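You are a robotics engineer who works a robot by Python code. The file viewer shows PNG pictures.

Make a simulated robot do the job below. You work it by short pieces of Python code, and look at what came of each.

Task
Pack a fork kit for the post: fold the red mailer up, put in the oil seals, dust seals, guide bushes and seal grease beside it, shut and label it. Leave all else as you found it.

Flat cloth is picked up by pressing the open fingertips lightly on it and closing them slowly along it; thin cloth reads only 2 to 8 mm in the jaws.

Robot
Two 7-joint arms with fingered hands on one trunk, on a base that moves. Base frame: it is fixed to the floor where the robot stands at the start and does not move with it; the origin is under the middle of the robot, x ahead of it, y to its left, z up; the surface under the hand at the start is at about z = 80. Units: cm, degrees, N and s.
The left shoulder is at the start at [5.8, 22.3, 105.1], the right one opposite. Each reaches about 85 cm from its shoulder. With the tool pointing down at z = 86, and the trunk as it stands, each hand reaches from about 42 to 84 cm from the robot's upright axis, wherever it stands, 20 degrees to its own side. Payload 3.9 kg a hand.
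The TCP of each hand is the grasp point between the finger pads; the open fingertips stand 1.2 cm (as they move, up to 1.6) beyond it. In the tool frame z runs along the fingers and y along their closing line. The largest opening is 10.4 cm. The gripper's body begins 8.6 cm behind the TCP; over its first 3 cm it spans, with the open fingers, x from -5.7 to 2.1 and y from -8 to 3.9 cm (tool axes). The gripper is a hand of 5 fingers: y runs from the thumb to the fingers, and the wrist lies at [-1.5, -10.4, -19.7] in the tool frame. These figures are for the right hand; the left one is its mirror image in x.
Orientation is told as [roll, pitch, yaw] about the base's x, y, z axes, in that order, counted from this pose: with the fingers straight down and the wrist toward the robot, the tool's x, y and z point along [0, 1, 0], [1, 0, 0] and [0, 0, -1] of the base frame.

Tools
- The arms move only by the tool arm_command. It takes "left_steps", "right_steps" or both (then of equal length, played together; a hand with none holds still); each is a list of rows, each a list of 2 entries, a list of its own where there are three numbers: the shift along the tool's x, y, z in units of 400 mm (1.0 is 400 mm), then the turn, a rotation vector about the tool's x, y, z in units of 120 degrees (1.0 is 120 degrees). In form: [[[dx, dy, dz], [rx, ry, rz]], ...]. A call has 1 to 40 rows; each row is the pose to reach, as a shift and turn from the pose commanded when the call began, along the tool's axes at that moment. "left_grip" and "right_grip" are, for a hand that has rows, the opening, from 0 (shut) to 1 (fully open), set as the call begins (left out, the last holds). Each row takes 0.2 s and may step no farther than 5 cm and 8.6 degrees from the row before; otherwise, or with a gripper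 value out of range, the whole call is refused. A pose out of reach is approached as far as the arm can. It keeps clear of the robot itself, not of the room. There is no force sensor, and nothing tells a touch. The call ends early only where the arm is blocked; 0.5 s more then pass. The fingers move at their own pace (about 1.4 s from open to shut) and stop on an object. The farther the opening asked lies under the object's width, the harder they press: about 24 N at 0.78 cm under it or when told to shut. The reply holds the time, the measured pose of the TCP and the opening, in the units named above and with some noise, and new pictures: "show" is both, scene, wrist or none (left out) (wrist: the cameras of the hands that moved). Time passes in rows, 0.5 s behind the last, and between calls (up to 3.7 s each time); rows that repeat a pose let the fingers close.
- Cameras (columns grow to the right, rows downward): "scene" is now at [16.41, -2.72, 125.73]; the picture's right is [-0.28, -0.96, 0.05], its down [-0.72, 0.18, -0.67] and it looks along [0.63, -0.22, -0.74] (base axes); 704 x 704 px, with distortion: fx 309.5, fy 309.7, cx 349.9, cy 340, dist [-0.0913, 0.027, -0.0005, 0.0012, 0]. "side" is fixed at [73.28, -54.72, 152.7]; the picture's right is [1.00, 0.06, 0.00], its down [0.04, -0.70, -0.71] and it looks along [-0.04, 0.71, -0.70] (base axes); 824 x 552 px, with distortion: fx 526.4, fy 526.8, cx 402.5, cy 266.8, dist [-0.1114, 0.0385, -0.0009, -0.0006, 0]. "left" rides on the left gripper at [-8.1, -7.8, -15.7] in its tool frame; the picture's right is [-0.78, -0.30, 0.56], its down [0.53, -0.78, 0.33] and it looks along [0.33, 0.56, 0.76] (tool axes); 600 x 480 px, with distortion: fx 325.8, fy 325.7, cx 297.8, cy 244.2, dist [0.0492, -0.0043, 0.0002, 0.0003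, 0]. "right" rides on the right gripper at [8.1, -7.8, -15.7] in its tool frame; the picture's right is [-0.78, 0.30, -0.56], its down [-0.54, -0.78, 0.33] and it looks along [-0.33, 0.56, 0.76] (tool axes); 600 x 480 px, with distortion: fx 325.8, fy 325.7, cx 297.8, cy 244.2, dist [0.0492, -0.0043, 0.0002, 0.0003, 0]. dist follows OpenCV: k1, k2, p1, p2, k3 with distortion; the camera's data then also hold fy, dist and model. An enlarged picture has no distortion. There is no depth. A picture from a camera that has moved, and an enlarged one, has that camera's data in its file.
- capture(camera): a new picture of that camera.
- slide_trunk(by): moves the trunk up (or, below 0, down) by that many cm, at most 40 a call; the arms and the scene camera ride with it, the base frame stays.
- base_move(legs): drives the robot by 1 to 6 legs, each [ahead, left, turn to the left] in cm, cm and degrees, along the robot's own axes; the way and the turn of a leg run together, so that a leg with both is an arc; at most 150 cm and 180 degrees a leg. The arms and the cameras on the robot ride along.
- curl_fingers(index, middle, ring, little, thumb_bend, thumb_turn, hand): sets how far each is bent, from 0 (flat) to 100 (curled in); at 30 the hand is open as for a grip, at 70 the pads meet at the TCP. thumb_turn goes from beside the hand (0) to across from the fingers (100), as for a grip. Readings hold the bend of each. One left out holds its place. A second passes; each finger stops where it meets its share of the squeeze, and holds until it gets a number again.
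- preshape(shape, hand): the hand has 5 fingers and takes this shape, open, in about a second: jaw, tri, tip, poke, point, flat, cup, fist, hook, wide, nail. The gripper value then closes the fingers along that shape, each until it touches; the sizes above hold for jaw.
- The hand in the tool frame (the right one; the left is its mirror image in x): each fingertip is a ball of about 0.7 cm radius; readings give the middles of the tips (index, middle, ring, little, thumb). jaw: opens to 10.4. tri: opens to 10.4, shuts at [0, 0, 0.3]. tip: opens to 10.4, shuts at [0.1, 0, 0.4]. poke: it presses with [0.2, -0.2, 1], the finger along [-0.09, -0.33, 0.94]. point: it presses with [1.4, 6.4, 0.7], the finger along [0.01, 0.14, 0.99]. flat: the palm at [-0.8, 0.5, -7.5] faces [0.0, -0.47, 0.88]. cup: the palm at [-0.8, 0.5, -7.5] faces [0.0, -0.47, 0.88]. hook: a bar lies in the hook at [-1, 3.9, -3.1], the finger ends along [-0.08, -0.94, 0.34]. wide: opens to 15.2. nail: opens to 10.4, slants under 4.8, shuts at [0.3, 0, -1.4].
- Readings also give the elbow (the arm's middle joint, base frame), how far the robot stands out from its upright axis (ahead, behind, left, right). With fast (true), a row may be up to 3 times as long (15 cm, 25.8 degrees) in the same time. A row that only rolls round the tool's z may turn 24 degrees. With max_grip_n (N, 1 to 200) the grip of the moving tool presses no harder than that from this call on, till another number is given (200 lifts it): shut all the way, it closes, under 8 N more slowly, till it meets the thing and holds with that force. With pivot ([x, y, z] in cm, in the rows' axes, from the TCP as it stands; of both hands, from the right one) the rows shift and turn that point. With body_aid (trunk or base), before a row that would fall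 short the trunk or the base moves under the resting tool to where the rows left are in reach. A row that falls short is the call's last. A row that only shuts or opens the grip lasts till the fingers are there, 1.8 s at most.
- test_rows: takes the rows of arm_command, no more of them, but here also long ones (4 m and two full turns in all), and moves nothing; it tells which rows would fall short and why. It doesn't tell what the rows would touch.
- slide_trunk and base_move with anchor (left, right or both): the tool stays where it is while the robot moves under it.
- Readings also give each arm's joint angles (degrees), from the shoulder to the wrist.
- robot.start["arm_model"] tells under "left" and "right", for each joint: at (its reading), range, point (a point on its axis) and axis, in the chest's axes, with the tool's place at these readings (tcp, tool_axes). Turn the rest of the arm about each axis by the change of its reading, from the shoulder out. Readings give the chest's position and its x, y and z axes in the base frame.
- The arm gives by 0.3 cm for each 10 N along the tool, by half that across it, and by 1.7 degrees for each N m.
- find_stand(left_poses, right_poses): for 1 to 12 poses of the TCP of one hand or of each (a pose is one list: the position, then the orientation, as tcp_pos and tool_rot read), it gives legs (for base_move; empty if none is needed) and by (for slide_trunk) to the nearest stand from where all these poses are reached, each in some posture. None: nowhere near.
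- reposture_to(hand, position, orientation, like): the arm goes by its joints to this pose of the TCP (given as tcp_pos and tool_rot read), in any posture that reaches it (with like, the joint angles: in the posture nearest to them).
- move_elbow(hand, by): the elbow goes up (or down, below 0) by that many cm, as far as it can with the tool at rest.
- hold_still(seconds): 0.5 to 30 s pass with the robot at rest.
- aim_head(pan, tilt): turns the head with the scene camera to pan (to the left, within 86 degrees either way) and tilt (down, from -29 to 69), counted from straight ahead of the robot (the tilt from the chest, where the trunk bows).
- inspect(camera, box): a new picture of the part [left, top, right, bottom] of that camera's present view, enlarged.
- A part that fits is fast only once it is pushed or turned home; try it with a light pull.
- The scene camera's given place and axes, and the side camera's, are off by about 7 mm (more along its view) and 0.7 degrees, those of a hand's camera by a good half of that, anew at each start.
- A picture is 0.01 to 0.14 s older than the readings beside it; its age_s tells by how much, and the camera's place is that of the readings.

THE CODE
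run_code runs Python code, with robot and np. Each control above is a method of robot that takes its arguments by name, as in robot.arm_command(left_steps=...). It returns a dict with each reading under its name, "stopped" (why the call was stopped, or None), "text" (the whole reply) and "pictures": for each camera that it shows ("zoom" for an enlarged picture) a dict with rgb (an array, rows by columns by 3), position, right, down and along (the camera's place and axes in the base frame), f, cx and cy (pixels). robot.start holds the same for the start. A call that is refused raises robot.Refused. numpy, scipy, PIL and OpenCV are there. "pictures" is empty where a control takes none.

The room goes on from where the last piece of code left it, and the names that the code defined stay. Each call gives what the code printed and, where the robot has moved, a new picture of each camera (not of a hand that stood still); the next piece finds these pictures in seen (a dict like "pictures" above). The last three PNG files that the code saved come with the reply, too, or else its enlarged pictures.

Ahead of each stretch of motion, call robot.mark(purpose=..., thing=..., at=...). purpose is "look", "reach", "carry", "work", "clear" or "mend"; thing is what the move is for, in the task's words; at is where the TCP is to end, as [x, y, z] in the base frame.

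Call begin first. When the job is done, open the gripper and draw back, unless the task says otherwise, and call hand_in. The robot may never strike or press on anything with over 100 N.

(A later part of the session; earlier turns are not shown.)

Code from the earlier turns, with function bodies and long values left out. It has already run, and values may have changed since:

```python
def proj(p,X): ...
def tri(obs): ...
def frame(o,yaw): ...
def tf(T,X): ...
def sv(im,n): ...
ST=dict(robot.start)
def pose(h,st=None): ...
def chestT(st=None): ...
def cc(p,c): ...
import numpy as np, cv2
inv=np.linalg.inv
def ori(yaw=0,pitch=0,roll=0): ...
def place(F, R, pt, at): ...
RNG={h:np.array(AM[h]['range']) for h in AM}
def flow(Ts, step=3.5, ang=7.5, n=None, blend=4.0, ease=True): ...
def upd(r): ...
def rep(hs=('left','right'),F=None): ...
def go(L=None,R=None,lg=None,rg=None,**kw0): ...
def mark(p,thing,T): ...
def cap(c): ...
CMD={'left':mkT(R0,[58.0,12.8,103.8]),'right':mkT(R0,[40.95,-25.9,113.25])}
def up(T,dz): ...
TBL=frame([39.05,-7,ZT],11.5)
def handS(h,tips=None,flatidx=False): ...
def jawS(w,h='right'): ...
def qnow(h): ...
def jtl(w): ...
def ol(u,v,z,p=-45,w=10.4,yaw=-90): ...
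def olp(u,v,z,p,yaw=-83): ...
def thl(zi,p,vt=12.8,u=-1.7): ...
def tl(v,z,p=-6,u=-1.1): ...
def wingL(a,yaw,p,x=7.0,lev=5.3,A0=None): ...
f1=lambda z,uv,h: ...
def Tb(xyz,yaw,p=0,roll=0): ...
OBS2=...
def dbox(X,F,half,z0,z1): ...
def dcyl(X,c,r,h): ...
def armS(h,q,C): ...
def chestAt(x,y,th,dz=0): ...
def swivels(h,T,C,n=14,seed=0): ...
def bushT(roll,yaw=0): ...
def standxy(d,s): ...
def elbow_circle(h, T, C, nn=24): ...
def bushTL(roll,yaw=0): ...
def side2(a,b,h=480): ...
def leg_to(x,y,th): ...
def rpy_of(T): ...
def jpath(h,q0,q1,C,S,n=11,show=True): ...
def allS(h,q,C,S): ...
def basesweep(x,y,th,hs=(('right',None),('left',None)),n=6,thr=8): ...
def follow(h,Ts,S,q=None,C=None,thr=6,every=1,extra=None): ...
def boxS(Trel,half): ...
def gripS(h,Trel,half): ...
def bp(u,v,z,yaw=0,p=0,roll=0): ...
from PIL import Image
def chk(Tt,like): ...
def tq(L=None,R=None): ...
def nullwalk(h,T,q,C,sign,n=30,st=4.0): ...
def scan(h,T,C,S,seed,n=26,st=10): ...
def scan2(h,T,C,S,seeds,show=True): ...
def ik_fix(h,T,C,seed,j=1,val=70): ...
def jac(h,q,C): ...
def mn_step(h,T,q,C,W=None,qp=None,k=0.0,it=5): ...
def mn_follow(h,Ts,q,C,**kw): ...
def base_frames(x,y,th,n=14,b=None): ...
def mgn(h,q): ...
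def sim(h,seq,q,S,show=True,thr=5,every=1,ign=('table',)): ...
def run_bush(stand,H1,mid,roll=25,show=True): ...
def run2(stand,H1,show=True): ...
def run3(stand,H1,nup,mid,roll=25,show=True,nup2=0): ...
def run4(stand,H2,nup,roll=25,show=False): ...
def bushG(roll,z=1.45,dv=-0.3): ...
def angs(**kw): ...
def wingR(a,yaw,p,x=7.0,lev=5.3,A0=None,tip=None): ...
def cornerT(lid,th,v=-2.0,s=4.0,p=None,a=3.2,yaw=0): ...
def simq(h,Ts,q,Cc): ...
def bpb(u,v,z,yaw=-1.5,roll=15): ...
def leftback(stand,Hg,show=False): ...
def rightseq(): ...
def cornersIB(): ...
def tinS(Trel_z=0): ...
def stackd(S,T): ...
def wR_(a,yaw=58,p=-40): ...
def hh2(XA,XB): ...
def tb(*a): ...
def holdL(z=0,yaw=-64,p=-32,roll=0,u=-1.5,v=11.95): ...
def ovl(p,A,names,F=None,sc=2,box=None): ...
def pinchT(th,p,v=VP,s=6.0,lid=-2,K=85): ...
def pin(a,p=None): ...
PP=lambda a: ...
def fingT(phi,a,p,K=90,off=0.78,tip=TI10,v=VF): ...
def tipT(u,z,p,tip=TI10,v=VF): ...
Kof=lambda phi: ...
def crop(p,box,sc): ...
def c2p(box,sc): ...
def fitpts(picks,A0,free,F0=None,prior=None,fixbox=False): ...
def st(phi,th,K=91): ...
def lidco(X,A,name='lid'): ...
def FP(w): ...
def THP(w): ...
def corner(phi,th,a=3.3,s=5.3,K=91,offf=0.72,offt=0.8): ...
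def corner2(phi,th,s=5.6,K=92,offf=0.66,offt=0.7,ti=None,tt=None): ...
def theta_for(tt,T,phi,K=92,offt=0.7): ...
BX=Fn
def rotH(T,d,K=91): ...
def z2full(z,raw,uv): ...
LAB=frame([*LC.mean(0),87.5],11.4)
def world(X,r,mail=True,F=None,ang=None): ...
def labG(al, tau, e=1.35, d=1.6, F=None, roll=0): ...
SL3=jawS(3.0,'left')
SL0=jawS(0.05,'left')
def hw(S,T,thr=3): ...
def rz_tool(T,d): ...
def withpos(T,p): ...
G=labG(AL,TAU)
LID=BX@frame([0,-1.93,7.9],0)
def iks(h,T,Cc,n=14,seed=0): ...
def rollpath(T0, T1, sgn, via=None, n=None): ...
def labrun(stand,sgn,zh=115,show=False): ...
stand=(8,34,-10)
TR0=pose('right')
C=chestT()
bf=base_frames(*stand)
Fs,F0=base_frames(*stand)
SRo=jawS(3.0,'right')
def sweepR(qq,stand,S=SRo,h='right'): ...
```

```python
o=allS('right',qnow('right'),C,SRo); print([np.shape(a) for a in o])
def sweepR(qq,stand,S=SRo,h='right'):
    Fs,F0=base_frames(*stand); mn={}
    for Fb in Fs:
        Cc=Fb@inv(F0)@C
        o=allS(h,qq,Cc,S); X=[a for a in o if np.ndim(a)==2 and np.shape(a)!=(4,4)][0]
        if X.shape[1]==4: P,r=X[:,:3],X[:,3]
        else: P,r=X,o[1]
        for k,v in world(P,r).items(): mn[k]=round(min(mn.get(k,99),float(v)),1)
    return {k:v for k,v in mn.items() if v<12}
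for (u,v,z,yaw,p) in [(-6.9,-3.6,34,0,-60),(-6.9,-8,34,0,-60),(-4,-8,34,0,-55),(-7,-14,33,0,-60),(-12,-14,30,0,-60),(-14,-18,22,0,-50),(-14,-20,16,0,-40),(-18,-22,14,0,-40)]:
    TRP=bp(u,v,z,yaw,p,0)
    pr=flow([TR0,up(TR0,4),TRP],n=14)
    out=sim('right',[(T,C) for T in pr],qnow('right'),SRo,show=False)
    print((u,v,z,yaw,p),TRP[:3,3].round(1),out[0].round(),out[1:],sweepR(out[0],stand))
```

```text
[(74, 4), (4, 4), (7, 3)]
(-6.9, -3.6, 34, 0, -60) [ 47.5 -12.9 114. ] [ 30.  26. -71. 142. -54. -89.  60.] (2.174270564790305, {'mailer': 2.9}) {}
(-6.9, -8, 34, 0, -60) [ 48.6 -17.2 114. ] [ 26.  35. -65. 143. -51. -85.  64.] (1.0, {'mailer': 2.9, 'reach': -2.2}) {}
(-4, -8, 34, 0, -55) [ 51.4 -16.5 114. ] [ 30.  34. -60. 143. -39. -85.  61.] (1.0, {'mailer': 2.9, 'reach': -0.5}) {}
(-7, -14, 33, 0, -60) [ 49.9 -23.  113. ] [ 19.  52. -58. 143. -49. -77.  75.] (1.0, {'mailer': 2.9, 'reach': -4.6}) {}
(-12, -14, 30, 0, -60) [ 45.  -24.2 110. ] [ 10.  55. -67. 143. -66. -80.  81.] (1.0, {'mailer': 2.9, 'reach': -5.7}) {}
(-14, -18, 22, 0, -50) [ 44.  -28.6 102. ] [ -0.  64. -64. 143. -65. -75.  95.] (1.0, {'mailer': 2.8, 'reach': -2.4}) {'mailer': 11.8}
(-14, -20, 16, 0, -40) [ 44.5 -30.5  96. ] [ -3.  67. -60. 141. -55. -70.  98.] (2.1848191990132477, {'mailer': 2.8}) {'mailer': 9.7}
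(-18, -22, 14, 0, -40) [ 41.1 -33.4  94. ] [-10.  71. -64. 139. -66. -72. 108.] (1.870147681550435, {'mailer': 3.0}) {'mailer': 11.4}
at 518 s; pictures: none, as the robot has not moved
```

```python
for (u,v,z,yaw,p) in [(0,-3.6,33,0,-55),(2,-6,33,0,-55),(4,-8,32,0,-55),(2,-12,32,0,-55),(2,-20,30,0,-55),(-2,-24,18,-10,-45),(-6,-28,16,-20,-45),(-10,-32,14,-25,-45)]:
    TRP=bp(u,v,z,yaw,p,0)
    pr=flow([TR0,up(TR0,4),TRP],n=14)
    out=sim('right',[(T,C) for T in pr],qnow('right'),SRo,show=False)
    print((u,v,z,yaw,p),TRP[:3,3].round(1),out[0].round(),out[1:],sweepR(out[0],stand))
```

```text
(0, -3.6, 33, 0, -55) [ 54.2 -11.3 113. ] [ 35.  25. -62. 133. -39. -83.  62.] (10.532216518542754, {'mailer': 2.9}) {}
(2, -6, 33, 0, -55) [ 56.7 -13.1 113. ] [ 34.  29. -58. 131. -36. -79.  64.] (11.0186544454684, {'mailer': 2.9}) {}
(4, -8, 32, 0, -55) [ 59.1 -14.6 112. ] [ 34.  33. -55. 129. -34. -73.  66.] (12.255097310325823, {'mailer': 2.9}) {}
(2, -12, 32, 0, -55) [ 58.1 -19.  112. ] [ 29.  41. -52. 134. -33. -71.  69.] (8.54762017984487, {'mailer': 2.9}) {}
(2, -20, 30, 0, -55) [ 60.  -26.8 110. ] [ 20.  57. -43. 134. -33. -59.  82.] (7.454716588078611, {'mailer': 3.1}) {}
(-2, -24, 18, -10, -45) [ 57.1 -31.6  98. ] [  9.  57. -49. 128. -42. -67.  92.] (10.985044010387497, {'mailer': 2.9}) {'mailer': 7.1}
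(-6, -28, 16, -20, -45) [ 54.1 -36.4  96. ] [  3.  59. -51. 129. -47. -78.  98.] (9.65135358549432, {'mailer': 3.1}) {'mailer': 5.7}
(-10, -32, 14, -25, -45) [ 51.2 -41.2  94. ] [ -4.  65. -52. 129. -51. -84. 107.] (8.213981927374647, {'mailer': 3.3}) {'table': 11.2, 'mailer': 7.8}
at 518 s; pictures: none, as the robot has not moved
```

```python
PLAB=labG(-77,16,F=up(LID,2.7)); print(PLAB.round(1), LID.round(1))
for s in [(8,34,-10),(10,26,-10),(9,30,-20),(11,22,-10),(12,20,-5),(12,20,-20),(12,24,-30)]:
    try:
        p1,q=labrun(s,+1)
    except Exception as e:
        print(s,e); continue
    Cs=frame([s[0],s[1],0],s[2])@inv(F0)@C
    GH=withpos(G,[G[0,3]-1,G[1,3],113]); PH=withpos(PLAB,[PLAB[0,3],PLAB[1,3]+14,113])
    pp=flow([G,GH,PH,up(PLAB,6),PLAB])
    out=sim('left',[(T,Cs) for T in pp],q,SL0,show=False)
    print('   ->',out[0].round(),out[1:])
```

```text
[[-0.9 -0.1  0.4 48.9]
 [-0.4  0.2 -0.9 -8.2]
 [ 0.  -1.  -0.3 90.7]
 [ 0.   0.   0.   1. ]] [[ 1.  -0.2  0.  53.8]
 [ 0.2  1.   0.  -9.7]
 [ 0.   0.   1.  87.9]
 [ 0.   0.   0.   1. ]]
(8, 34, -10) 1 176 [ 48.  36. 115.] mg 29 45 {} {'card': 4.7} {'card': 2.2, 'strutL': 3.2, 'bench': 2.2} [ 91.  77. -85.  82. -62.  73. -54.] [ 61.  62. -92.  63. -46.  44. -82.]
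   -> [  66.  -22. -104.   39. -121.   39.   30.] (1.0, {'card': 1.8, 'strutL': 3.6, 'disp': 0.9, 'bench': 4.3, 'mailer': -3.4, 'reach': -10.4})
(10, 26, -10) 1 176 [ 43.  42. 115.] mg 23 38 {} {'card': 4.6} {'card': 2.2, 'strutL': 3.2, 'bench': 2.2} [ 91.  82. -85.  74. -58.  80. -65.] [ 61.  65. -95.  55. -36.  52. -96.]
   -> [  71.  -13. -108.   70. -133.   44.   51.] (9.979558595822253, {'card': 1.8, 'strutL': 3.6, 'disp': 0.9, 'bench': 4.3, 'mailer': -1.0})
(9, 30, -20) 1 169 [ 36.  44. 115.] mg 27 31 {} {'card': 4.3} {'card': 2.2, 'strutL': 3.2, 'bench': 2.2} [ 95.  97. -88.  86. -60.  77. -59.] [  71.   78. -116.   69.  -21.   40. -100.]
   -> [  73.  -10. -109.   66. -131.   43.   56.] (12.918784169960455, {'card': 1.8, 'strutL': 3.6, 'disp': 0.9, 'bench': 4.3, 'mailer': -1.0})
(11, 22, -10) 1 176 [ 41.  45. 115.] mg 20 34 {} {'card': 4.6} {'card': 2.2, 'strutL': 3.2, 'bench': 2.2} [ 92.  83. -85.  68. -58.  84. -71.] [  60.   66.  -96.   48.  -31.   57. -102.]
   -> [  71.   -6. -107.   82. -139.   47.   56.] (14.57665567580969, {'card': 1.8, 'strutL': 3.6, 'disp': 0.9, 'bench': 4.3, 'mailer': -1.0})
(12, 20, -5) 1 179 [ 44.  44. 115.] mg 18 31 {} {'card': 4.7} {'card': 2.2, 'strutL': 3.2, 'bench': 2.2} [ 91.  75. -84.  61. -58.  86. -75.] [  59.   58.  -89.   39.  -38.   63. -103.]
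   -> [  70.   -7. -108.   84. -139.   47.   54.] (15.565831840329253, {'card': 1.8, 'strutL': 3.6, 'disp': 0.9, 'bench': 4.3, 'mailer': -1.0})
(12, 20, -20) 1 169 [ 28.  51. 115.] mg 18 13 {} {'card': 4.3} {'card': 2.2, 'strutL': 3.2, 'bench': 2.2} [ 98. 101. -89.  72. -59.  87. -73.] [  76.   79. -134.   55.   -2.   53. -119.]
   -> [  74.    6. -111.   95. -146.   51.   71.] (3.5431522820271084, {'card': 1.8, 'strutL': 3.6, 'disp': 0.9, 'bench': 4.3, 'mailer': -1.0})
(12, 24, -30) 1 162 [ 18.  51. 115.] mg 20 1 {} {'card': 4.6} {'card': 2.2, 'strutL': 4.4, 'bench': 2.2, 'reach': -4.2} [104. 118. -88.  85. -64.  89. -66.] [ 132.  116. -146.   70.  -58.   58.  -91.]
   -> [  73.   10. -109.   94. -147.   55.   74.] (1.0, {'card': 1.8, 'strutL': 3.6, 'disp': 0.9, 'bench': 4.3, 'mailer': -1.0, 'reach': -2.2})
at 518 s; pictures: none, as the robot has not moved
```

```python
print(TBL.round(2))
for s in [(8.5,-16.17),(8,34),(10,26),(11,22),(12,20),(10,22),(9,22)]:
    print(s, tf(inv(TBL),np.array([[s[0],s[1],80.]])).round(1))
for k,v in SL0.items():
    P=tf(inv(BX),tf(PLAB,v[:,:3])); i=np.argmin(P[:,2]-v[:,3])
    print(k,P[i].round(1),'r',v[i,3].round(2),'low',(P[i,2]-v[i,3]).round(2), 'tool',v[i,:3].round(1))
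print(robot.start.keys())
print({k:ST[k] for k in ST if 'out' in k or 'elbow' in k})
```

```text
[[ 0.98 -0.2   0.   39.05]
 [ 0.2   0.98  0.   -7.  ]
 [ 0.    0.    1.   80.03]
 [ 0.    0.    0.    1.  ]]
(8.5, -16.17) [[-31.8  -2.9  -0. ]]
(8, 34) [[-22.3  46.4  -0. ]]
(10, 26) [[-21.9  38.1  -0. ]]
(11, 22) [[-21.7  34.   -0. ]]
(12, 20) [[-21.1  31.9  -0. ]]
(10, 22) [[-22.7  34.2  -0. ]]
(9, 22) [[-23.7  34.4  -0. ]]
f0 [-5.1  9.3  9.7] r 1.1 low 8.63 tool [-1.3  3.3 -8. ]
f1 [-6.3  4.1  8.1] r 0.98 low 7.08 tool [ 1.   3.6 -2.9]
f2 [-8.2  4.   8.2] r 0.98 low 7.2 tool [ 2.9  3.6 -3.3]
f3 [-10.    4.5   8.9] r 0.98 low 7.89 tool [ 4.6  3.2 -4.4]
thumb [-4.3  0.1 11.4] r 0.87 low 10.55 tool [-0.  -0.8  0.3]
palm [-5.9  9.6 11. ] r 1.7 low 9.31 tool [-0.6  2.2 -8.8]
wrist [-9.5 15.9 26.1] r 5.0 low 21.12 tool [  1.5 -10.4 -19.7]
cam [ 0.7 15.7 23.3] r 2.8 low 20.52 tool [ -8.4  -8.4 -16.5]
kn [-6.4  4.3  8.9] r 1.0 low 7.92 tool [ 1.   2.8 -3.4]
dict_keys(['stopped', 'text', 'clock', 'left_tcp_pos', 'left_tool_rot', 'left_opening', 'left_shape', 'left_bend', 'left_fingertips', 'left_joint angles', 'left_elbow', 'right_tcp_pos', 'right_tool_rot', 'right_opening', 'right_shape', 'right_bend', 'right_fingertips', 'right_joint angles', 'right_elbow', 'trunk travel left (down, up)', 'robot x, y, heading', 'stands out', 'chest position', 'chest axes', 'head pan, tilt', 'pictures', 'arm_model'])
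{'left_elbow': [12.75, 35.64, 117.73], 'right_elbow': [28.35, -47.78, 99.56], 'stands out': [48.7, 30.6, 56.9, 42.4], "left joints allow a turn about the tool's z of": [250.0, -150.0], "right joints allow a turn about the tool's z of": [70.0, -310.0]}
at 518 s; pictures: none, as the robot has not moved
```

```python
stand=(10,23,-10)
p1,qG=labrun(stand,+1)
Fn=frame([stand[0],stand[1],0],stand[2]); Cs=Fn@inv(F0)@C
SRopen=jawS(10.4,'right')
tipm=np.array([-1.1,5.9,0.4])
for yaw in (-10,5,20,35):
  for p in (-20,-30):
    RDY=place(BX,ori(yaw,p,0),tipm,np.array([2,-14,18.]))
    TRP=F0@inv(Fn)@RDY
    pr=flow([TR0,up(TR0,4),TRP],n=14)
    o1=sim('right',[(T,C) for T in pr],qnow('right'),SRo,show=False)
    PINS=[place(BX,ori(yaw,p,0),tipm,np.array([u,-1.9,8.6])) for u in (3.5,-3.5)]
    o2=sim('right',[(T,Cs) for T in flow([RDY,up(PINS[0],3),PINS[0],PINS[1]])],o1[0],SRo,show=False)
    print(yaw,p,TRP[:3,3].round(0),o1[0].round(),round(o1[1]),o1[2],sweepR(o1[0],stand),'|',o2[0].round(),round(o2[1]))
```

```text
(10, 23, -10) 1 176 [ 42.  45. 115.] mg 21 35 {} {'card': 4.6} {'card': 2.2, 'strutL': 3.2, 'bench': 2.2} [ 91.  81. -85.  67. -58.  83. -70.] [  60.   64.  -94.   47.  -33.   57. -100.]
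-10 -20 [ 65. -39.  96.] [ 30.  74. -49. 106.  39. -25.  39.] 13 {'mailer': 3.4} {'mailer': 6.2} | [ -1.  63. -38. 119.  -5. -33.  65.] 25
-10 -30 [ 65. -39.  95.] [ 18.  72. -42. 105.   2. -15.  69.] 13 {'mailer': 3.4} {'mailer': 4.9} | [-12.  55. -28. 115. -29. -23.  77.] 29
5 -20 [ 66. -40.  96.] [ 48.  77. -69.  96. 107. -17. -32.] 12 {'mailer': 3.5} {'mailer': 6.4} | [  7.  71. -45. 112.  14. -12.  47.] 32
5 -30 [ 66. -40.  95.] [ 57.  77. -87.  94.  21.  10.  55.] 12 {'mailer': 3.5} {'mailer': 5.1} | [-11.  61. -25. 107.  22.  -2.  27.] 37
20 -20 [ 66. -41.  96.] [ 49.  72. -64.  81. 135. -37. -70.] 12 {'mailer': 3.5} {'mailer': 7.0} | [ 24.  74. -60. 102. 135. -12. -77.] 29
20 -30 [ 67. -41.  95.] [  93.   68. -135.   77.   29.   37.   53.] 12 {'mailer': 3.5} {'mailer': 5.8} | [  62.   72. -114.   96.   52.   26.   13.] 14
35 -20 [ 68. -42.  96.] [ 56.  63. -67.  62. 140. -59. -86.] 12 {'mailer': 3.6} {'pillar': 11.7, 'pillarF': 11.7, 'mailer': 8.0} | [ 35.  70. -67.  89. 145. -33. -93.] 19
35 -30 [ 68. -42.  95.] [  92.   55. -145.   56.   31.   63.   54.] 1 {'mailer': 3.6, 'reach': -0.4} {'pillar': 11.8, 'pillarF': 11.8, 'mailer': 6.8} | [  81.   63. -139.   82.   38.   44.   30.] 2
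at 518 s; pictures: none, as the robot has not moved
```

```python
SRc=jawS(0.5,'right')
def tilt(F,deg,piv):  # tilt label frame about its v axis (near end up), about point piv in F
    from scipy.spatial.transform import Rotation as Rot
    M=np.eye(4); M[:3,:3]=Rot.from_euler('y',deg,degrees=True).as_matrix(); M[:3,3]=np.array(piv)-M[:3,:3]@np.array(piv)
    return F@M
PL=labG(-77,16,F=tilt(up(LID,0.3),17,[5.7,0,0]))
GH=withpos(G,[G[0,3]-1,G[1,3],113]); PH=withpos(PLAB,[PLAB[0,3],PLAB[1,3]+14,113])
oL=sim('left',[(T,Cs) for T in flow([G,GH,PH,up(PL,6),PL])],qG,SL0,show=False); print(oL)
XL=allS('left',oL[0],Cs,SL0)[0]
for yaw in (-10,5,20,35,50):
  for p in (0,-10,-20):
    RDY=place(BX,ori(yaw,p,0),np.array([0,0,1.]),np.array([3,-14,18.]))
    TRP=F0@inv(Fn)@RDY
    pr=flow([TR0,up(TR0,4),TRP],n=14)
    o1=sim('right',[(T,C) for T in pr],qnow('right'),SRc,show=False)
    PINS=[place(BX,ori(yaw,p,0),np.array([0,0,1.]),np.array([u,-1.9,8.0])) for u in (4,-3.5)]
    o2=sim('right',[(T,Cs) for T in flow([RDY,up(PINS[0],3),PINS[0]])],o1[0],SRc,show=False)
    o3=sim('right',[(T,Cs) for T in flow(PINS)],o2[0],SRc,show=False)
    XR=allS('right',o2[0],Cs,SRc)[0]
    print(yaw,p,TRP[:3,3].round(0),o1[0].round(),round(o1[1]),sweepR(o1[0],stand,SRc),'|',o2[0].round(),round(o2[1]),round(o3[1]),'hh',np.round(hh2(XL,XR),1))
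```

```text
(array([  69.92,   -3.7 , -100.79,   73.45, -111.3 ,   39.54,   35.57]), 17.186400245761575, {'card': 1.7, 'strutL': 3.6, 'disp': 0.9, 'bench': 4.3, 'mailer': 0.2})
-10 0 [ 71. -37.  99.] [ 48.  52. -41.  85.  60. -64.   7.] 14 {'pillar': 8.9, 'pillarF': 8.9, 'mailer': 9.9} | [ 38.  43. -47.  94.  39. -59.  26.] 48 36 hh 0.1
-10 -10 [ 71. -37.  99.] [ 44.  58. -44.  92.  59. -48.  12.] 14 {'pillar': 9.5, 'pillarF': 9.5, 'mailer': 9.7} | [ 32.  47. -48.  99.  30. -48.  34.] 42 32 hh -1.6
-10 -20 [ 71. -37.  99.] [ 41.  65. -50.  96.  52. -31.  22.] 14 {'pillar': 10.3, 'pillarF': 10.3, 'mailer': 9.5} | [ 25.  49. -47. 102.  16. -37.  45.] 39 31 hh -1.9
5 0 [ 71. -37.  99.] [ 52.  53. -45.  79.  75. -62. -15.] 14 {'pillar': 9.1, 'pillarF': 9.1, 'mailer': 9.9} | [ 42.  46. -52.  90.  55. -53.   6.] 52 40 hh 1.5
5 -10 [ 71. -37.  99.] [ 49.  59. -49.  84.  82. -46. -16.] 14 {'pillar': 9.4, 'pillarF': 9.4, 'mailer': 9.8} | [ 39.  52. -56.  94.  53. -37.  11.] 48 37 hh 1.4
5 -20 [ 71. -37.  99.] [ 50.  66. -60.  87.  95. -27. -24.] 13 {'pillar': 9.8, 'pillarF': 9.8, 'mailer': 9.6} | [ 37.  56. -61.  96.  43. -20.  22.] 46 37 hh 1.6
20 0 [ 71. -37.  99.] [ 57.  51. -49.  70.  88. -65. -36.] 14 {'pillar': 9.4, 'pillarF': 9.4, 'mailer': 10.0} | [ 46.  47. -56.  84.  73. -51. -18.] 52 45 hh 3.9
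20 -10 [ 71. -37.  99.] [ 54.  57. -52.  73. 101. -53. -44.] 14 {'pillar': 9.6, 'pillarF': 9.6, 'mailer': 9.8} | [ 45.  52. -61.  87.  82. -35. -24.] 56 44 hh 3.6
20 -20 [ 71. -37.  99.] [ 53.  62. -59.  75. 120. -42. -58.] 13 {'pillar': 9.8, 'pillarF': 9.8, 'mailer': 9.6} | [ 46.  57. -70.  87. 105. -19. -43.] 45 45 hh 2.9
35 0 [ 71. -37.  99.] [ 62.  48. -53.  60.  97. -72. -57.] 14 {'pillar': 9.8, 'pillarF': 9.8, 'mailer': 10.1} | [ 50.  45. -58.  77.  87. -55. -42.] 45 51 hh 4.8
35 -10 [ 71. -37.  99.] [ 60.  52. -55.  60. 111. -66. -65.] 13 {'pillar': 9.7, 'pillarF': 9.7, 'mailer': 9.9} | [ 48.  49. -61.  77. 102. -45. -53.] 52 52 hh 4.3
35 -20 [ 71. -37.  99.] [ 59.  55. -60.  59. 128. -61. -77.] 13 {'pillar': 9.4, 'pillarF': 9.4, 'mailer': 9.7} | [ 46.  52. -64.  76. 124. -38. -73.] 36 35 hh 3.9
50 0 [ 71. -37.  99.] [ 68.  43. -57.  48. 103. -81. -76.] 14 {'pillar': 8.5, 'pillarF': 8.5, 'mailer': 10.1} | [ 54.  42. -61.  68.  97. -63. -62.] 36 53 hh 5.2
50 -10 [ 71. -37.  99.] [ 67.  45. -59.  44. 115. -80. -84.] 13 {'pillar': 8.9, 'pillarF': 8.9, 'mailer': 9.9} | [ 53.  44. -62.  66. 112. -59. -74.] 38 50 hh 5.0
50 -20 [ 71. -37.  99.] [ 67.  45. -64.  36. 130. -81. -93.] 13 {'pillar': 8.8, 'pillarF': 8.8, 'mailer': 9.7} | [ 52.  46. -65.  61. 130. -57. -88.] 33 31 hh 5.0
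at 518 s; pictures: none, as the robot has not moved
```

```python
for h in ('left','right'): CMD[h]=pose(h)
TR0=pose('right')
p1,qG=labrun(stand,+1)
RDY=place(BX,ori(25,0,0),np.array([0,0,1.]),np.array([-1,-12,19.]))
TRP=F0@inv(Fn)@RDY
pr=flow([TR0,up(TR0,4),TRP],n=len(p1))
o1=sim('right',[(T,C) for T in pr],qnow('right'),SRc,show=False); print(o1,sweepR(o1[0],stand,SRc),TRP[:3,3])
oL=sim('left',[(T,C) for T in p1],qnow('left'),SL3,show=False); print(oL,sweepR(oL[0],stand,SL3,'left'))
print(len(p1),len(pr),[np.round(T[:3,3]).tolist() for T in p1[::3]])
t=tq(p1,pr); print(t)
```

```text
(10, 23, -10) 1 176 [ 42.  45. 115.] mg 21 35 {} {'card': 4.6} {'card': 2.2, 'strutL': 3.2, 'bench': 2.2} [ 91.  81. -85.  67. -58.  83. -70.] [  60.   64.  -94.   47.  -33.   57. -100.]
(array([ 52.66,  58.2 , -47.15,  81.42,  91.46, -65.95, -36.96]), 12.72364597740696, {'mailer': 3.2}) {'mailer': 10.8} [ 66.92 -37.47 100.03]
(array([ 91.39,  81.19, -84.74,  67.29, -57.82,  83.13, -69.99]), 20.60415808694441, {}) {'card': 4.3, 'strutL': 9.7}
24 24 [[46.0, 8.0, 93.0], [44.0, 12.0, 97.0], [43.0, 15.0, 102.0], [42.0, 20.0, 105.0], [41.0, 24.0, 108.0], [41.0, 29.0, 111.0], [41.0, 35.0, 113.0], [41.0, 41.0, 114.0]]
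every row is in reach
at 518 s; pictures: scene, side
```

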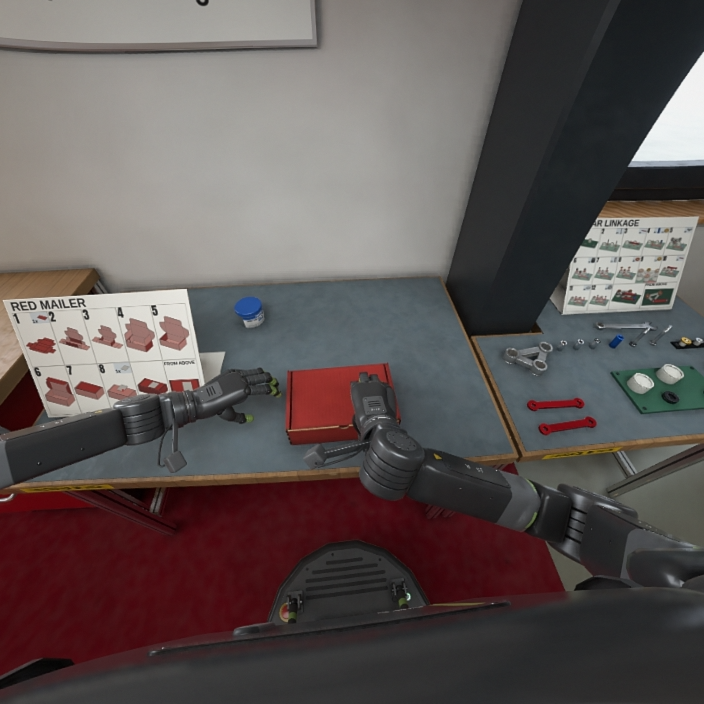

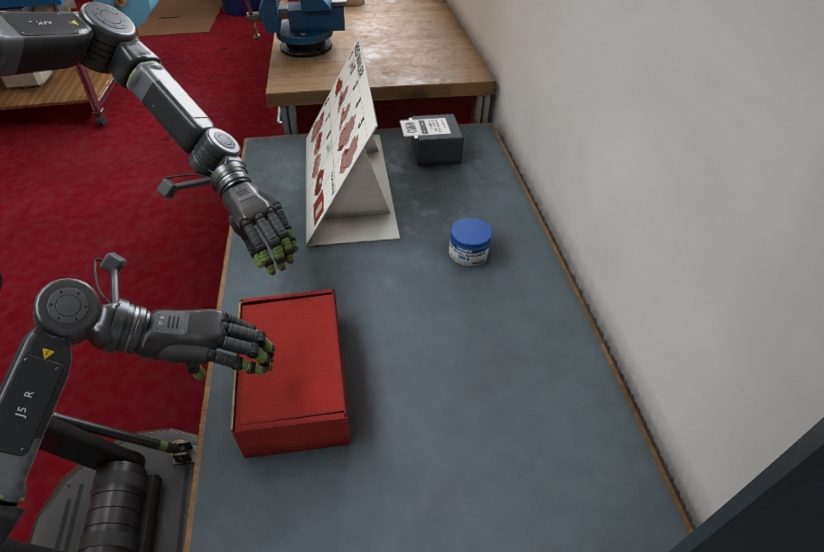

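```python
mark('reach','label',G)
r=go(p1,pr,lg=0.30,rg=0.06)
rep(['left','right'],BX); print(ST['robot x, y, heading'],ST['chest position'],ST['left_elbow'],ST['right_shape'])
C=chestT()
Fs,F0=base_frames(*stand)
print(sweepR(qnow('left'),stand,SL3,'left'),sweepR(qnow('right'),stand,SRc), leg_to(*stand))
```

```text
left tcp [ 42.01  44.59 114.73] box [ 1.29 53.58 34.7 ] rpy [  0.8   73.7  125.38] dev [-0.11 -0.21 -0.27] 0.6 deg open 3.05 jaw
   q [84.8, 81.4, -77.7, 67.8, -59.0, 83.2, -69.5] tips(box) [[1.63, 54.06, 32.44], [0.21, 53.17, 32.42], [-1.34, 52.57, 32.55], [-3.28, 52.72, 32.57], [1.83, 52.85, 36.81]]
right tcp [ 66.95 -37.6   99.95] box [  6.17 -32.17  19.92] rpy [ 0.   -0.1  48.08] dev [-0.   -0.13 -0.08] 0.2 deg open 0.64 jaw
   q [51.8, 58.2, -46.6, 81.8, 91.0, -65.5, -36.8] tips(box) [[6.32, -31.0, 19.48], [7.63, -32.12, 19.5], [8.91, -33.15, 19.79], [10.23, -34.06, 21.1], [5.38, -33.02, 19.61]]
[8.5, -16.16, 13.3] [5.62, -16.65, 127.38] [3.61, 38.51, 126.94] jaw
{'card': 3.8, 'strutL': 9.1} {'mailer': 10.4} [2.6, 39.4, -23.3]
at 524 s; pictures: scene, right, left, side
```

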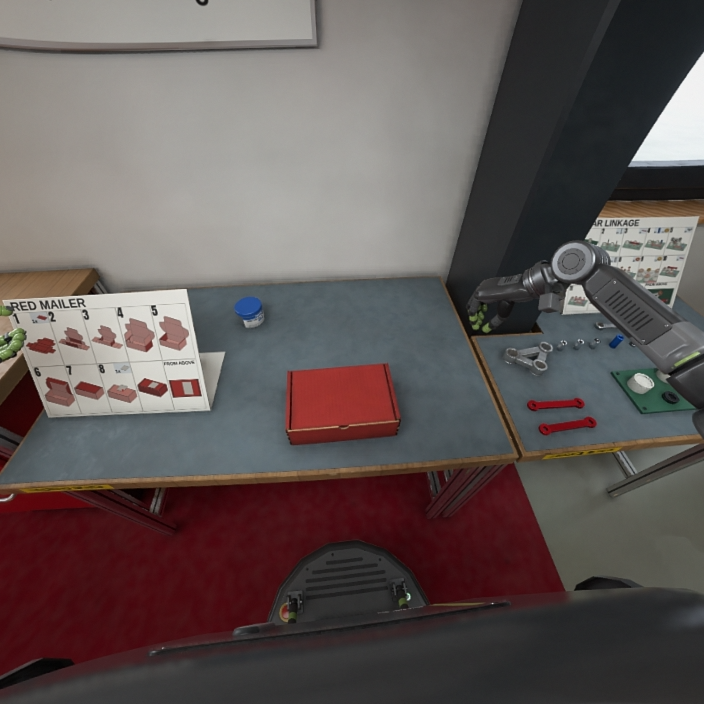

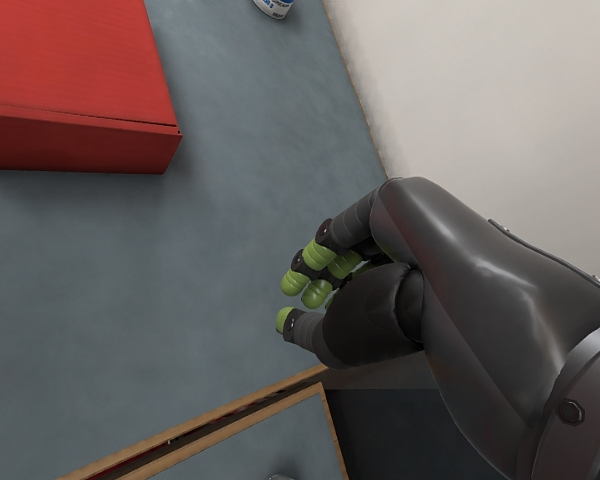

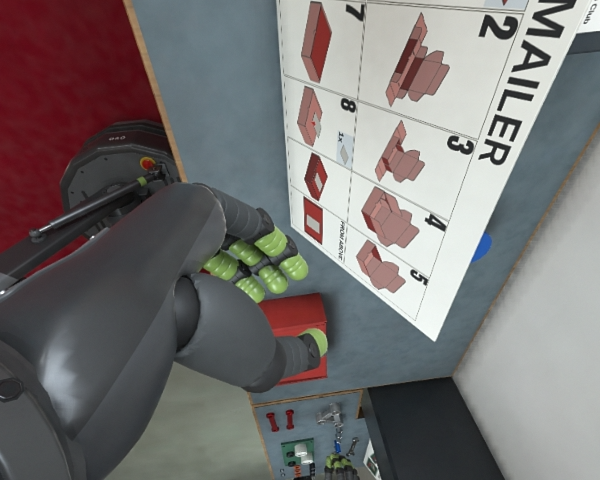

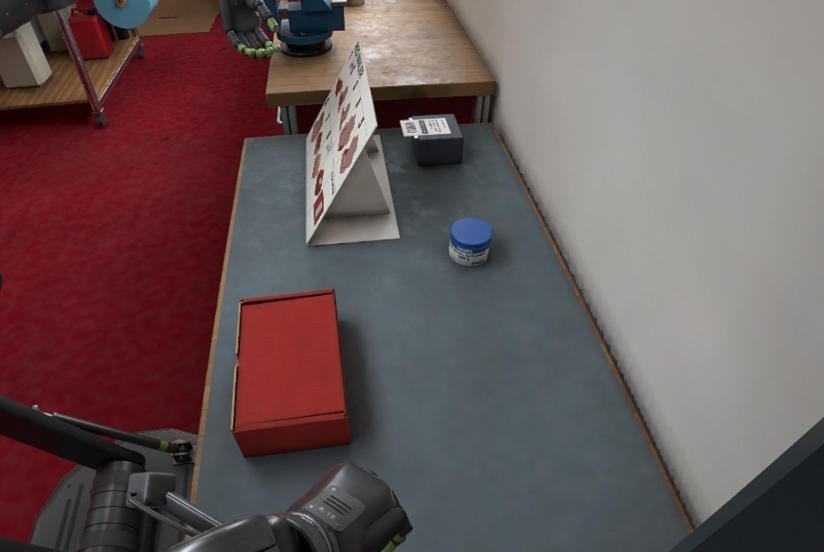

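```python
ps=seen['scene']
print('leg foot',f1(ps,(170,530),0), 'right leg',f1(ps,(437,515),0))
for uv in [(270,620),(285,580),(315,548),(350,541),(385,552),(415,580),(428,605)]:
    X=f1(ps,uv,25); print(uv,np.round(X,1), np.round(tf(inv(F0),np.array([X]))[0],1))
sv(crop(ps,[0,440,360,660],2.5),'a')
```

```text
leg foot [28.93 64.47  0.  ] right leg [ 51.09 -49.     0.  ]
(270, 620) [ 8.3  8.4 25. ] [ 5.5 24.  25. ]
(285, 580) [18.9  6.4 25. ] [15.3 19.6 25. ]
(315, 548) [29.4 -1.5 25. ] [23.7  9.5 25. ]
(350, 541) [ 33.1 -13.1  25. ] [24.7 -2.6 25. ]
(385, 552) [ 31.3 -25.3  25. ] [ 20.1 -14.1  25. ]
(415, 580) [ 24.4 -35.4  25. ] [ 11.1 -22.4  25. ]
(428, 605) [ 18.3 -39.5  25. ] [  4.2 -25.   25. ]
Traceback (most recent call last):
  File "code377", line 5, in <module>
    sv(crop(ps,[0,440,360,660],2.5),'a')
       ~~~~^^^^^^^^^^^^^^^^^^^^^^^^
  File "code340", line 3, in crop
    im=np.array(Image.fromarray(im).resize((im.shape[1]*sc,im.shape[0]*sc),Image.BICUBIC)).astype(float)
                ~~~~~~~~~~~~~~~~~~~~~~~~~~^^^^^^^^^^^^^^^^^^^^^^^^^^^^^^^^^^^^^^^^^^^^^^^
TypeError: 'float' object cannot be interpreted as an integer
at 524 s; pictures: none, as the robot has not moved
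```

```python
mark('reach','label',G)
r=upd(robot.base_move(legs=[leg_to(*stand)]))
print(ST['stopped'],ST['robot x, y, heading'],ST['chest position'])
for h in ('left','right'): CMD[h]=pose(h)
rep(['left','right'],BX); C=chestT()
```

```text
None [9.69, 22.38, -10.0] [7.13, 23.05, 127.48]
left tcp [ 65.18  64.51 114.94] box [28.49 67.48 34.91] rpy [  1.1   73.8  101.68] dev [0. 0. 0.] 0.0 deg open 3.06 jaw
   q [84.8, 81.4, -77.7, 67.7, -59.0, 83.2, -69.5] tips(box) [[29.01, 67.78, 32.65], [27.34, 67.54, 32.63], [25.68, 67.63, 32.76], [23.97, 68.55, 32.78], [28.7, 66.6, 37.02]]
right tcp [ 54.87 -20.58 100.09] box [ -1.56 -12.79  20.06] rpy [-0.1  -0.1  24.48] dev [0. 0. 0.] 0.0 deg open 0.64 jaw
   q [51.7, 58.3, -46.6, 82.0, 91.0, -65.4, -36.7] tips(box) [[-0.95, -11.78, 19.62], [-0.2, -13.32, 19.64], [0.56, -14.78, 19.94], [1.4, -16.14, 21.25], [-2.62, -13.25, 19.75]]
at 527 s; pictures: scene, right, left, side
```

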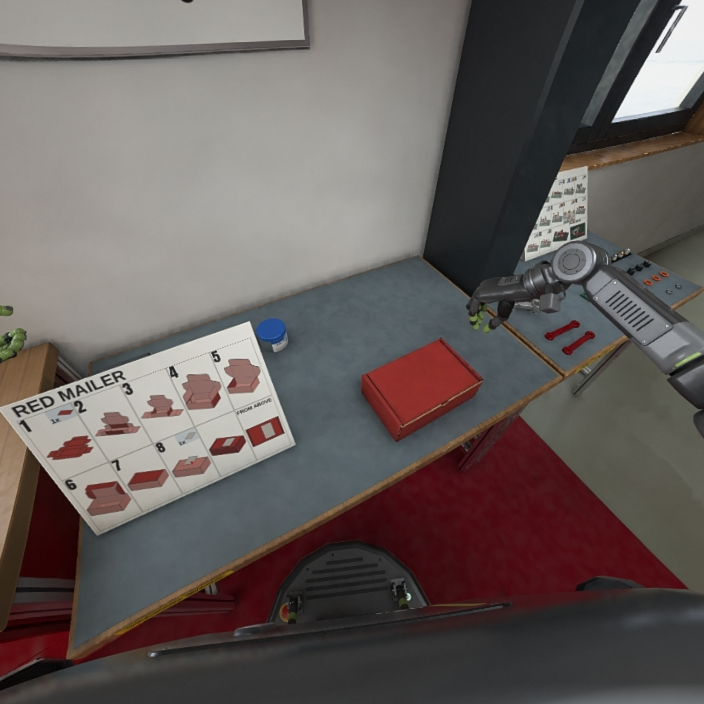

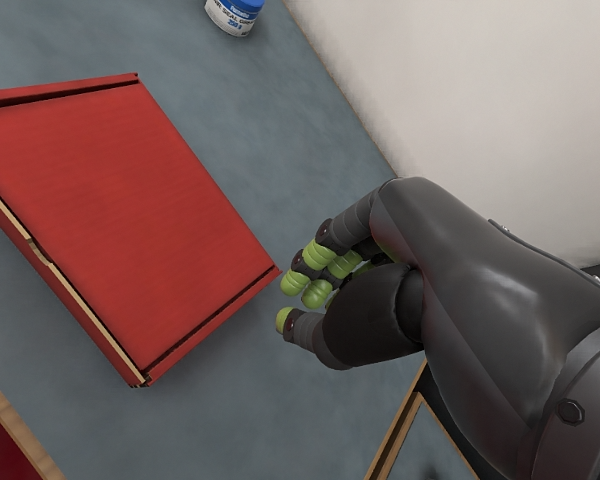

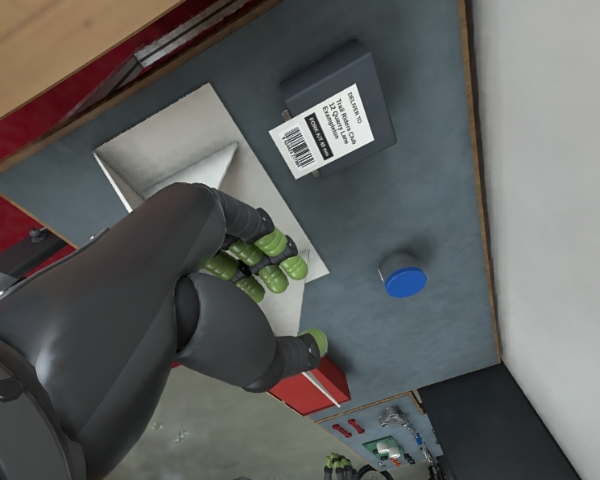

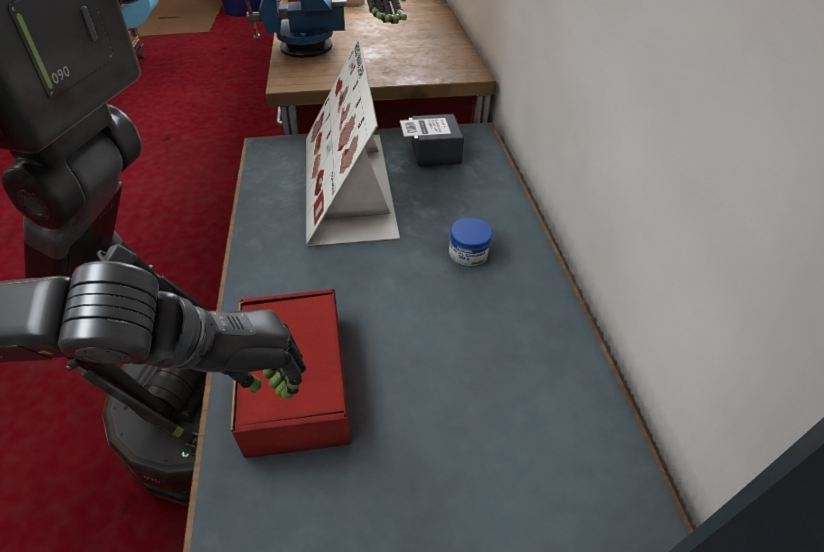

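```python
zl=robot.inspect(camera='left',box=[250,30,410,190])['pictures']['zoom']; sv(zl['rgb'],'a')
zs=robot.inspect(camera='side',box=[380,95,490,175])['pictures']['zoom']; sv(zs['rgb'],'b')
cor=tf(LAB,np.array([[-5.7,3.775,0],[-5.7,-3.775,0],[5.7,-3.775,0],[5.7,3.775,0]]))
print(proj(zl,cor).round(1)); print(proj(zs,cor).round(1)); print(zl['rgb'].shape)
```

```text
[[116.3 282.8]
 [198.7 431.3]
 [441.6 311.6]
 [385.4 138.4]]
[[153.8 168.5]
 [181.7 272.9]
 [495.6 250.1]
 [455.2 147.5]]
(479, 600, 3)
at 527 s; pictures: a.png, b.png
```

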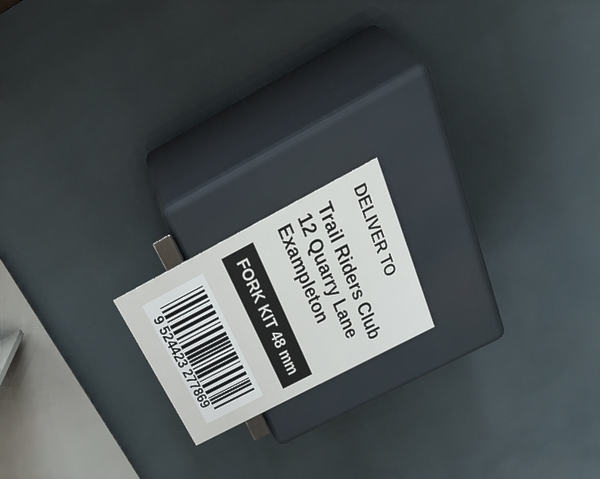

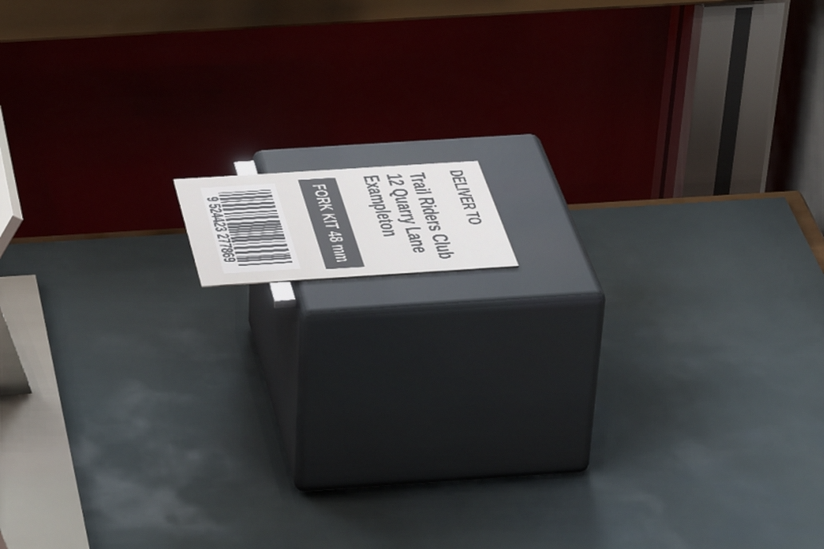

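```python
zlc=cc(zl,'left'); zsc=cc(zs,'side')
pl=[(113,300),(195.5,445.5),(434.5,327.5),(377,157.5)]
pdx=[(173.5,178.5),(202,286),(519,266.5),(478,161)]
print(proj(zlc,cor).round(1)); print(proj(zsc,cor).round(1))
PT=[]
for a,b in zip(pl,pdx):
    o=tri([(zlc,a),(zsc,b)]); print(o); PT.append(o[0])
PT=np.array(PT); print(tf(inv(LAB),PT).round(2))
print('raw',[np.round(tf(inv(LAB),np.array([tri([(zl,a),(zsc,b)])[0]]))[0],2).tolist() for a,b in zip(pl,pdx)])
print('on z',tf(inv(LAB),np.array([f1(zlc,a,87.5) for a in pl])).round(2))
```

```text
[[113.9 282.9]
 [196.6 430.7]
 [438.5 310.9]
 [382.  138.4]]
[[174.1 179.2]
 [200.7 284.8]
 [517.5 265.4]
 [478.1 161.5]]
(array([64.73, 63.91, 87.82]), [0.11917129824660067, 0.1191712982466062])
(array([66.25, 56.49, 87.77]), [0.1519385303412662, 0.1519385303412926])
(array([77.37, 58.71, 87.74]), [0.16495814144055795, 0.16495814144055693])
(array([75.83, 66.16, 87.76]), [0.15527727367572453, 0.15527727367570957])
[[-5.9   3.29  0.32]
 [-5.88 -4.29  0.27]
 [ 5.47 -4.3   0.24]
 [ 5.43  3.3   0.26]]
raw [[-5.94, 3.33, 0.31], [-5.91, -4.23, 0.25], [5.42, -4.25, 0.2], [5.38, 3.34, 0.23]]
on z [[-6.07  3.19  0.  ]
 [-6.07 -4.42  0.  ]
 [ 5.33 -4.4   0.  ]
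 [ 5.31  3.23  0.  ]]
at 527 s; pictures: none, as the robot has not moved
```

```python
import cv2
LAB0=LAB.copy(); LAB=LAB@frame([-0.22,-0.5,0.25],0)
G=labG(-77,16); GE=G.copy(); GE[:3,3]+=LAB[:3,:3]@np.array([-0.9,2.5,0])
def drawobs(p,sc=2):
    im=np.array(Image.fromarray(p['rgb']).resize((p['rgb'].shape[1]*sc,p['rgb'].shape[0]*sc),Image.BICUBIC))
    for k in ('card','strutL','strutR','cbase'):
        P=np.array(OBS2[k]); P=np.vstack([P,P[:1]])
        Q=np.vstack([np.linspace(P[i],P[i+1],12) for i in range(len(P)-1)])
        cv2.polylines(im,[(proj(p,Q)*sc).round().astype(np.int32)],False,(255,255,0) if k=='card' else (0,255,255),1,cv2.LINE_AA)
    Q=tf(LAB,np.array([[-5.7,3.775,0],[-5.7,-3.775,0],[5.7,-3.775,0],[5.7,3.775,0]]))
    cv2.polylines(im,[(proj(p,Q)*sc).round().astype(np.int32)],True,(255,0,255),1,cv2.LINE_AA)
    return im
pl_=cap('left'); sv(drawobs(pl_),'a')
sv(drawobs(cap('side'))[0:600,400:1100],'b')
T0=pose('left')
pp=flow([T0,up(GE,18),up(GE,5)])
o=sim('left',[(T,C) for T in pp],qnow('left'),SL3,show=False); print(o)
o=sim('left',[(T,C) for T in flow([up(GE,5),GE,G])],o[0],SL3,show=False); print(o)
```

```text
(array([ 60.13,  73.06, -87.18,  55.65, -40.32,  60.46, -95.01]), 33.83415174342852, {'card': 1.7, 'strutL': 4.3, 'disp': 3.0, 'bench': 3.6})
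(array([ 55.9 ,  65.45, -87.45,  48.42, -37.19,  57.42, -98.86]), 45.87644771164215, {'card': 3.5, 'strutL': 2.8, 'cbase': 3.6, 'disp': 1.0, 'bench': 2.3})
at 527 s; pictures: a.png, b.png
```

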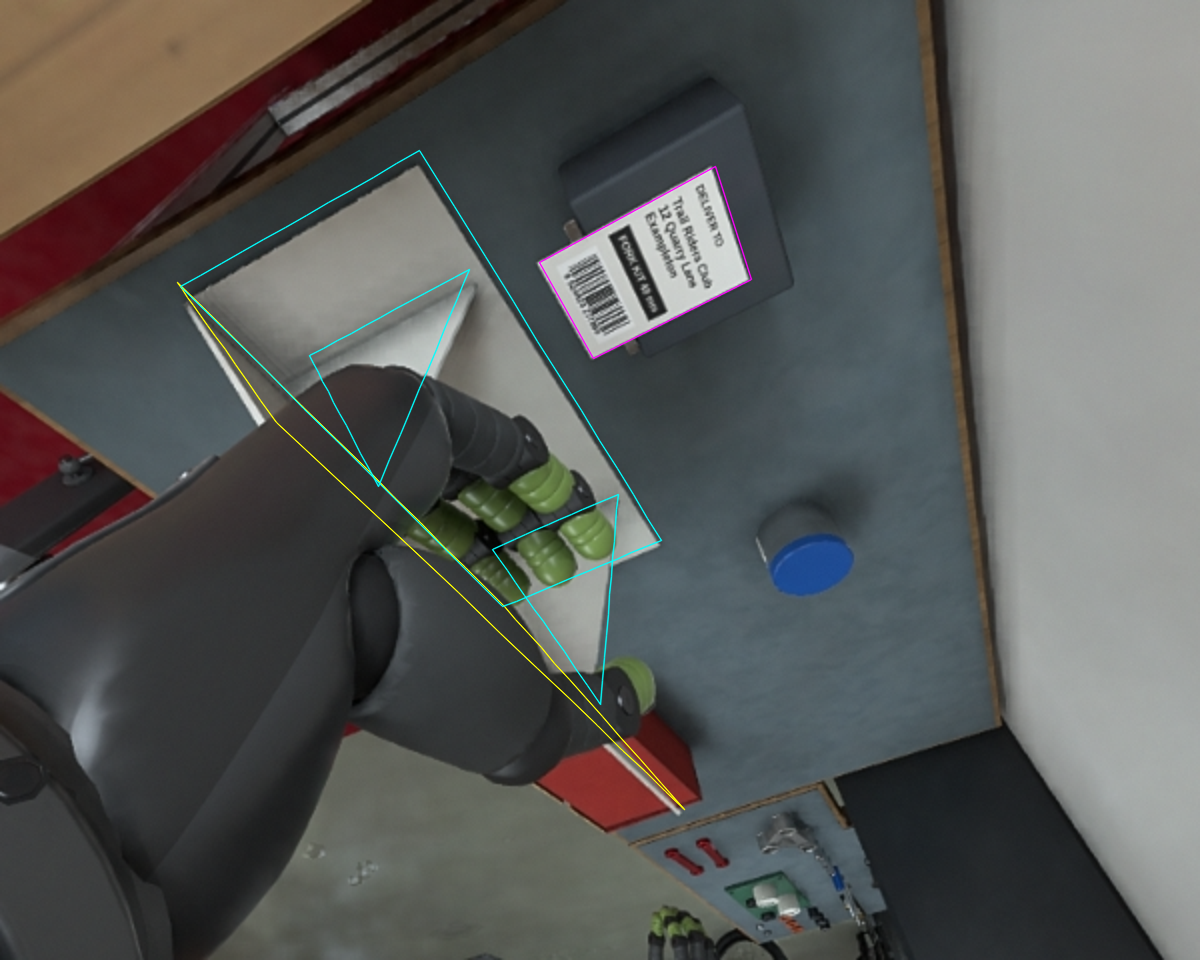

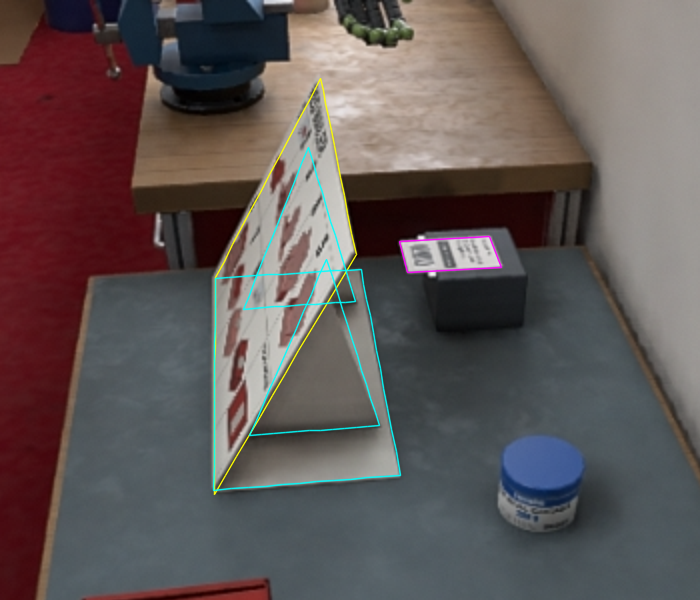

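```python
def shl(T,du,dv,dz):
    T=T.copy(); T[:3,3]+=LAB[:3,:3]@np.array([du,dv,dz]); return T
pp=flow([T0,shl(GE,1.8,0.5,20),shl(GE,1.5,0.3,10),shl(GE,0.2,0,3.5)])
o=sim('left',[(T,C) for T in pp],qnow('left'),SL3,show=True); print(o)
print(tq(pp))
```

```text
[ 66.  65. 113.] [ 83.  81. -79.  66. -58.  82. -71.] 0.0 elb [ 28.  75. 127.] {'card': 4.9}
[ 66.  66. 110.] [ 80.  79. -80.  63. -56.  78. -76.] 0.0 elb [ 28.  74. 126.] {'card': 3.6}
[ 66.  66. 106.] [ 76.  78. -82.  61. -53.  75. -80.] 0.0 elb [ 29.  74. 125.] {'card': 3.4}
[ 66.  66. 103.] [ 72.  77. -83.  59. -50.  71. -84.] 0.0 elb [ 29.  74. 124.] {'card': 4.1}
[ 66.  66. 100.] [ 68.  75. -84.  57. -47.  68. -88.] 0.0 elb [ 30.  73. 123.] {'card': 4.7}
[66. 66. 96.] [ 64.  74. -85.  55. -44.  65. -91.] 0.0 elb [ 30.  73. 122.] {}
[65. 65. 93.] [ 59.  72. -85.  54. -41.  62. -95.] 0.0 elb [ 31.  73. 121.] {'strutL': 4.7, 'disp': 2.6, 'bench': 3.6}
[65. 65. 91.] [ 57.  71. -85.  53. -40.  61. -97.] 0.0 elb [ 31.  72. 120.] {'strutL': 4.2, 'disp': 2.0, 'bench': 2.9}
(array([ 57.34,  71.  , -85.28,  52.58, -39.77,  60.51, -96.85]), 33.374788406641, {'card': 3.4, 'strutL': 4.2, 'disp': 2.0, 'bench': 2.9})
every row is in reach
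at 527 s; pictures: scene, side
```

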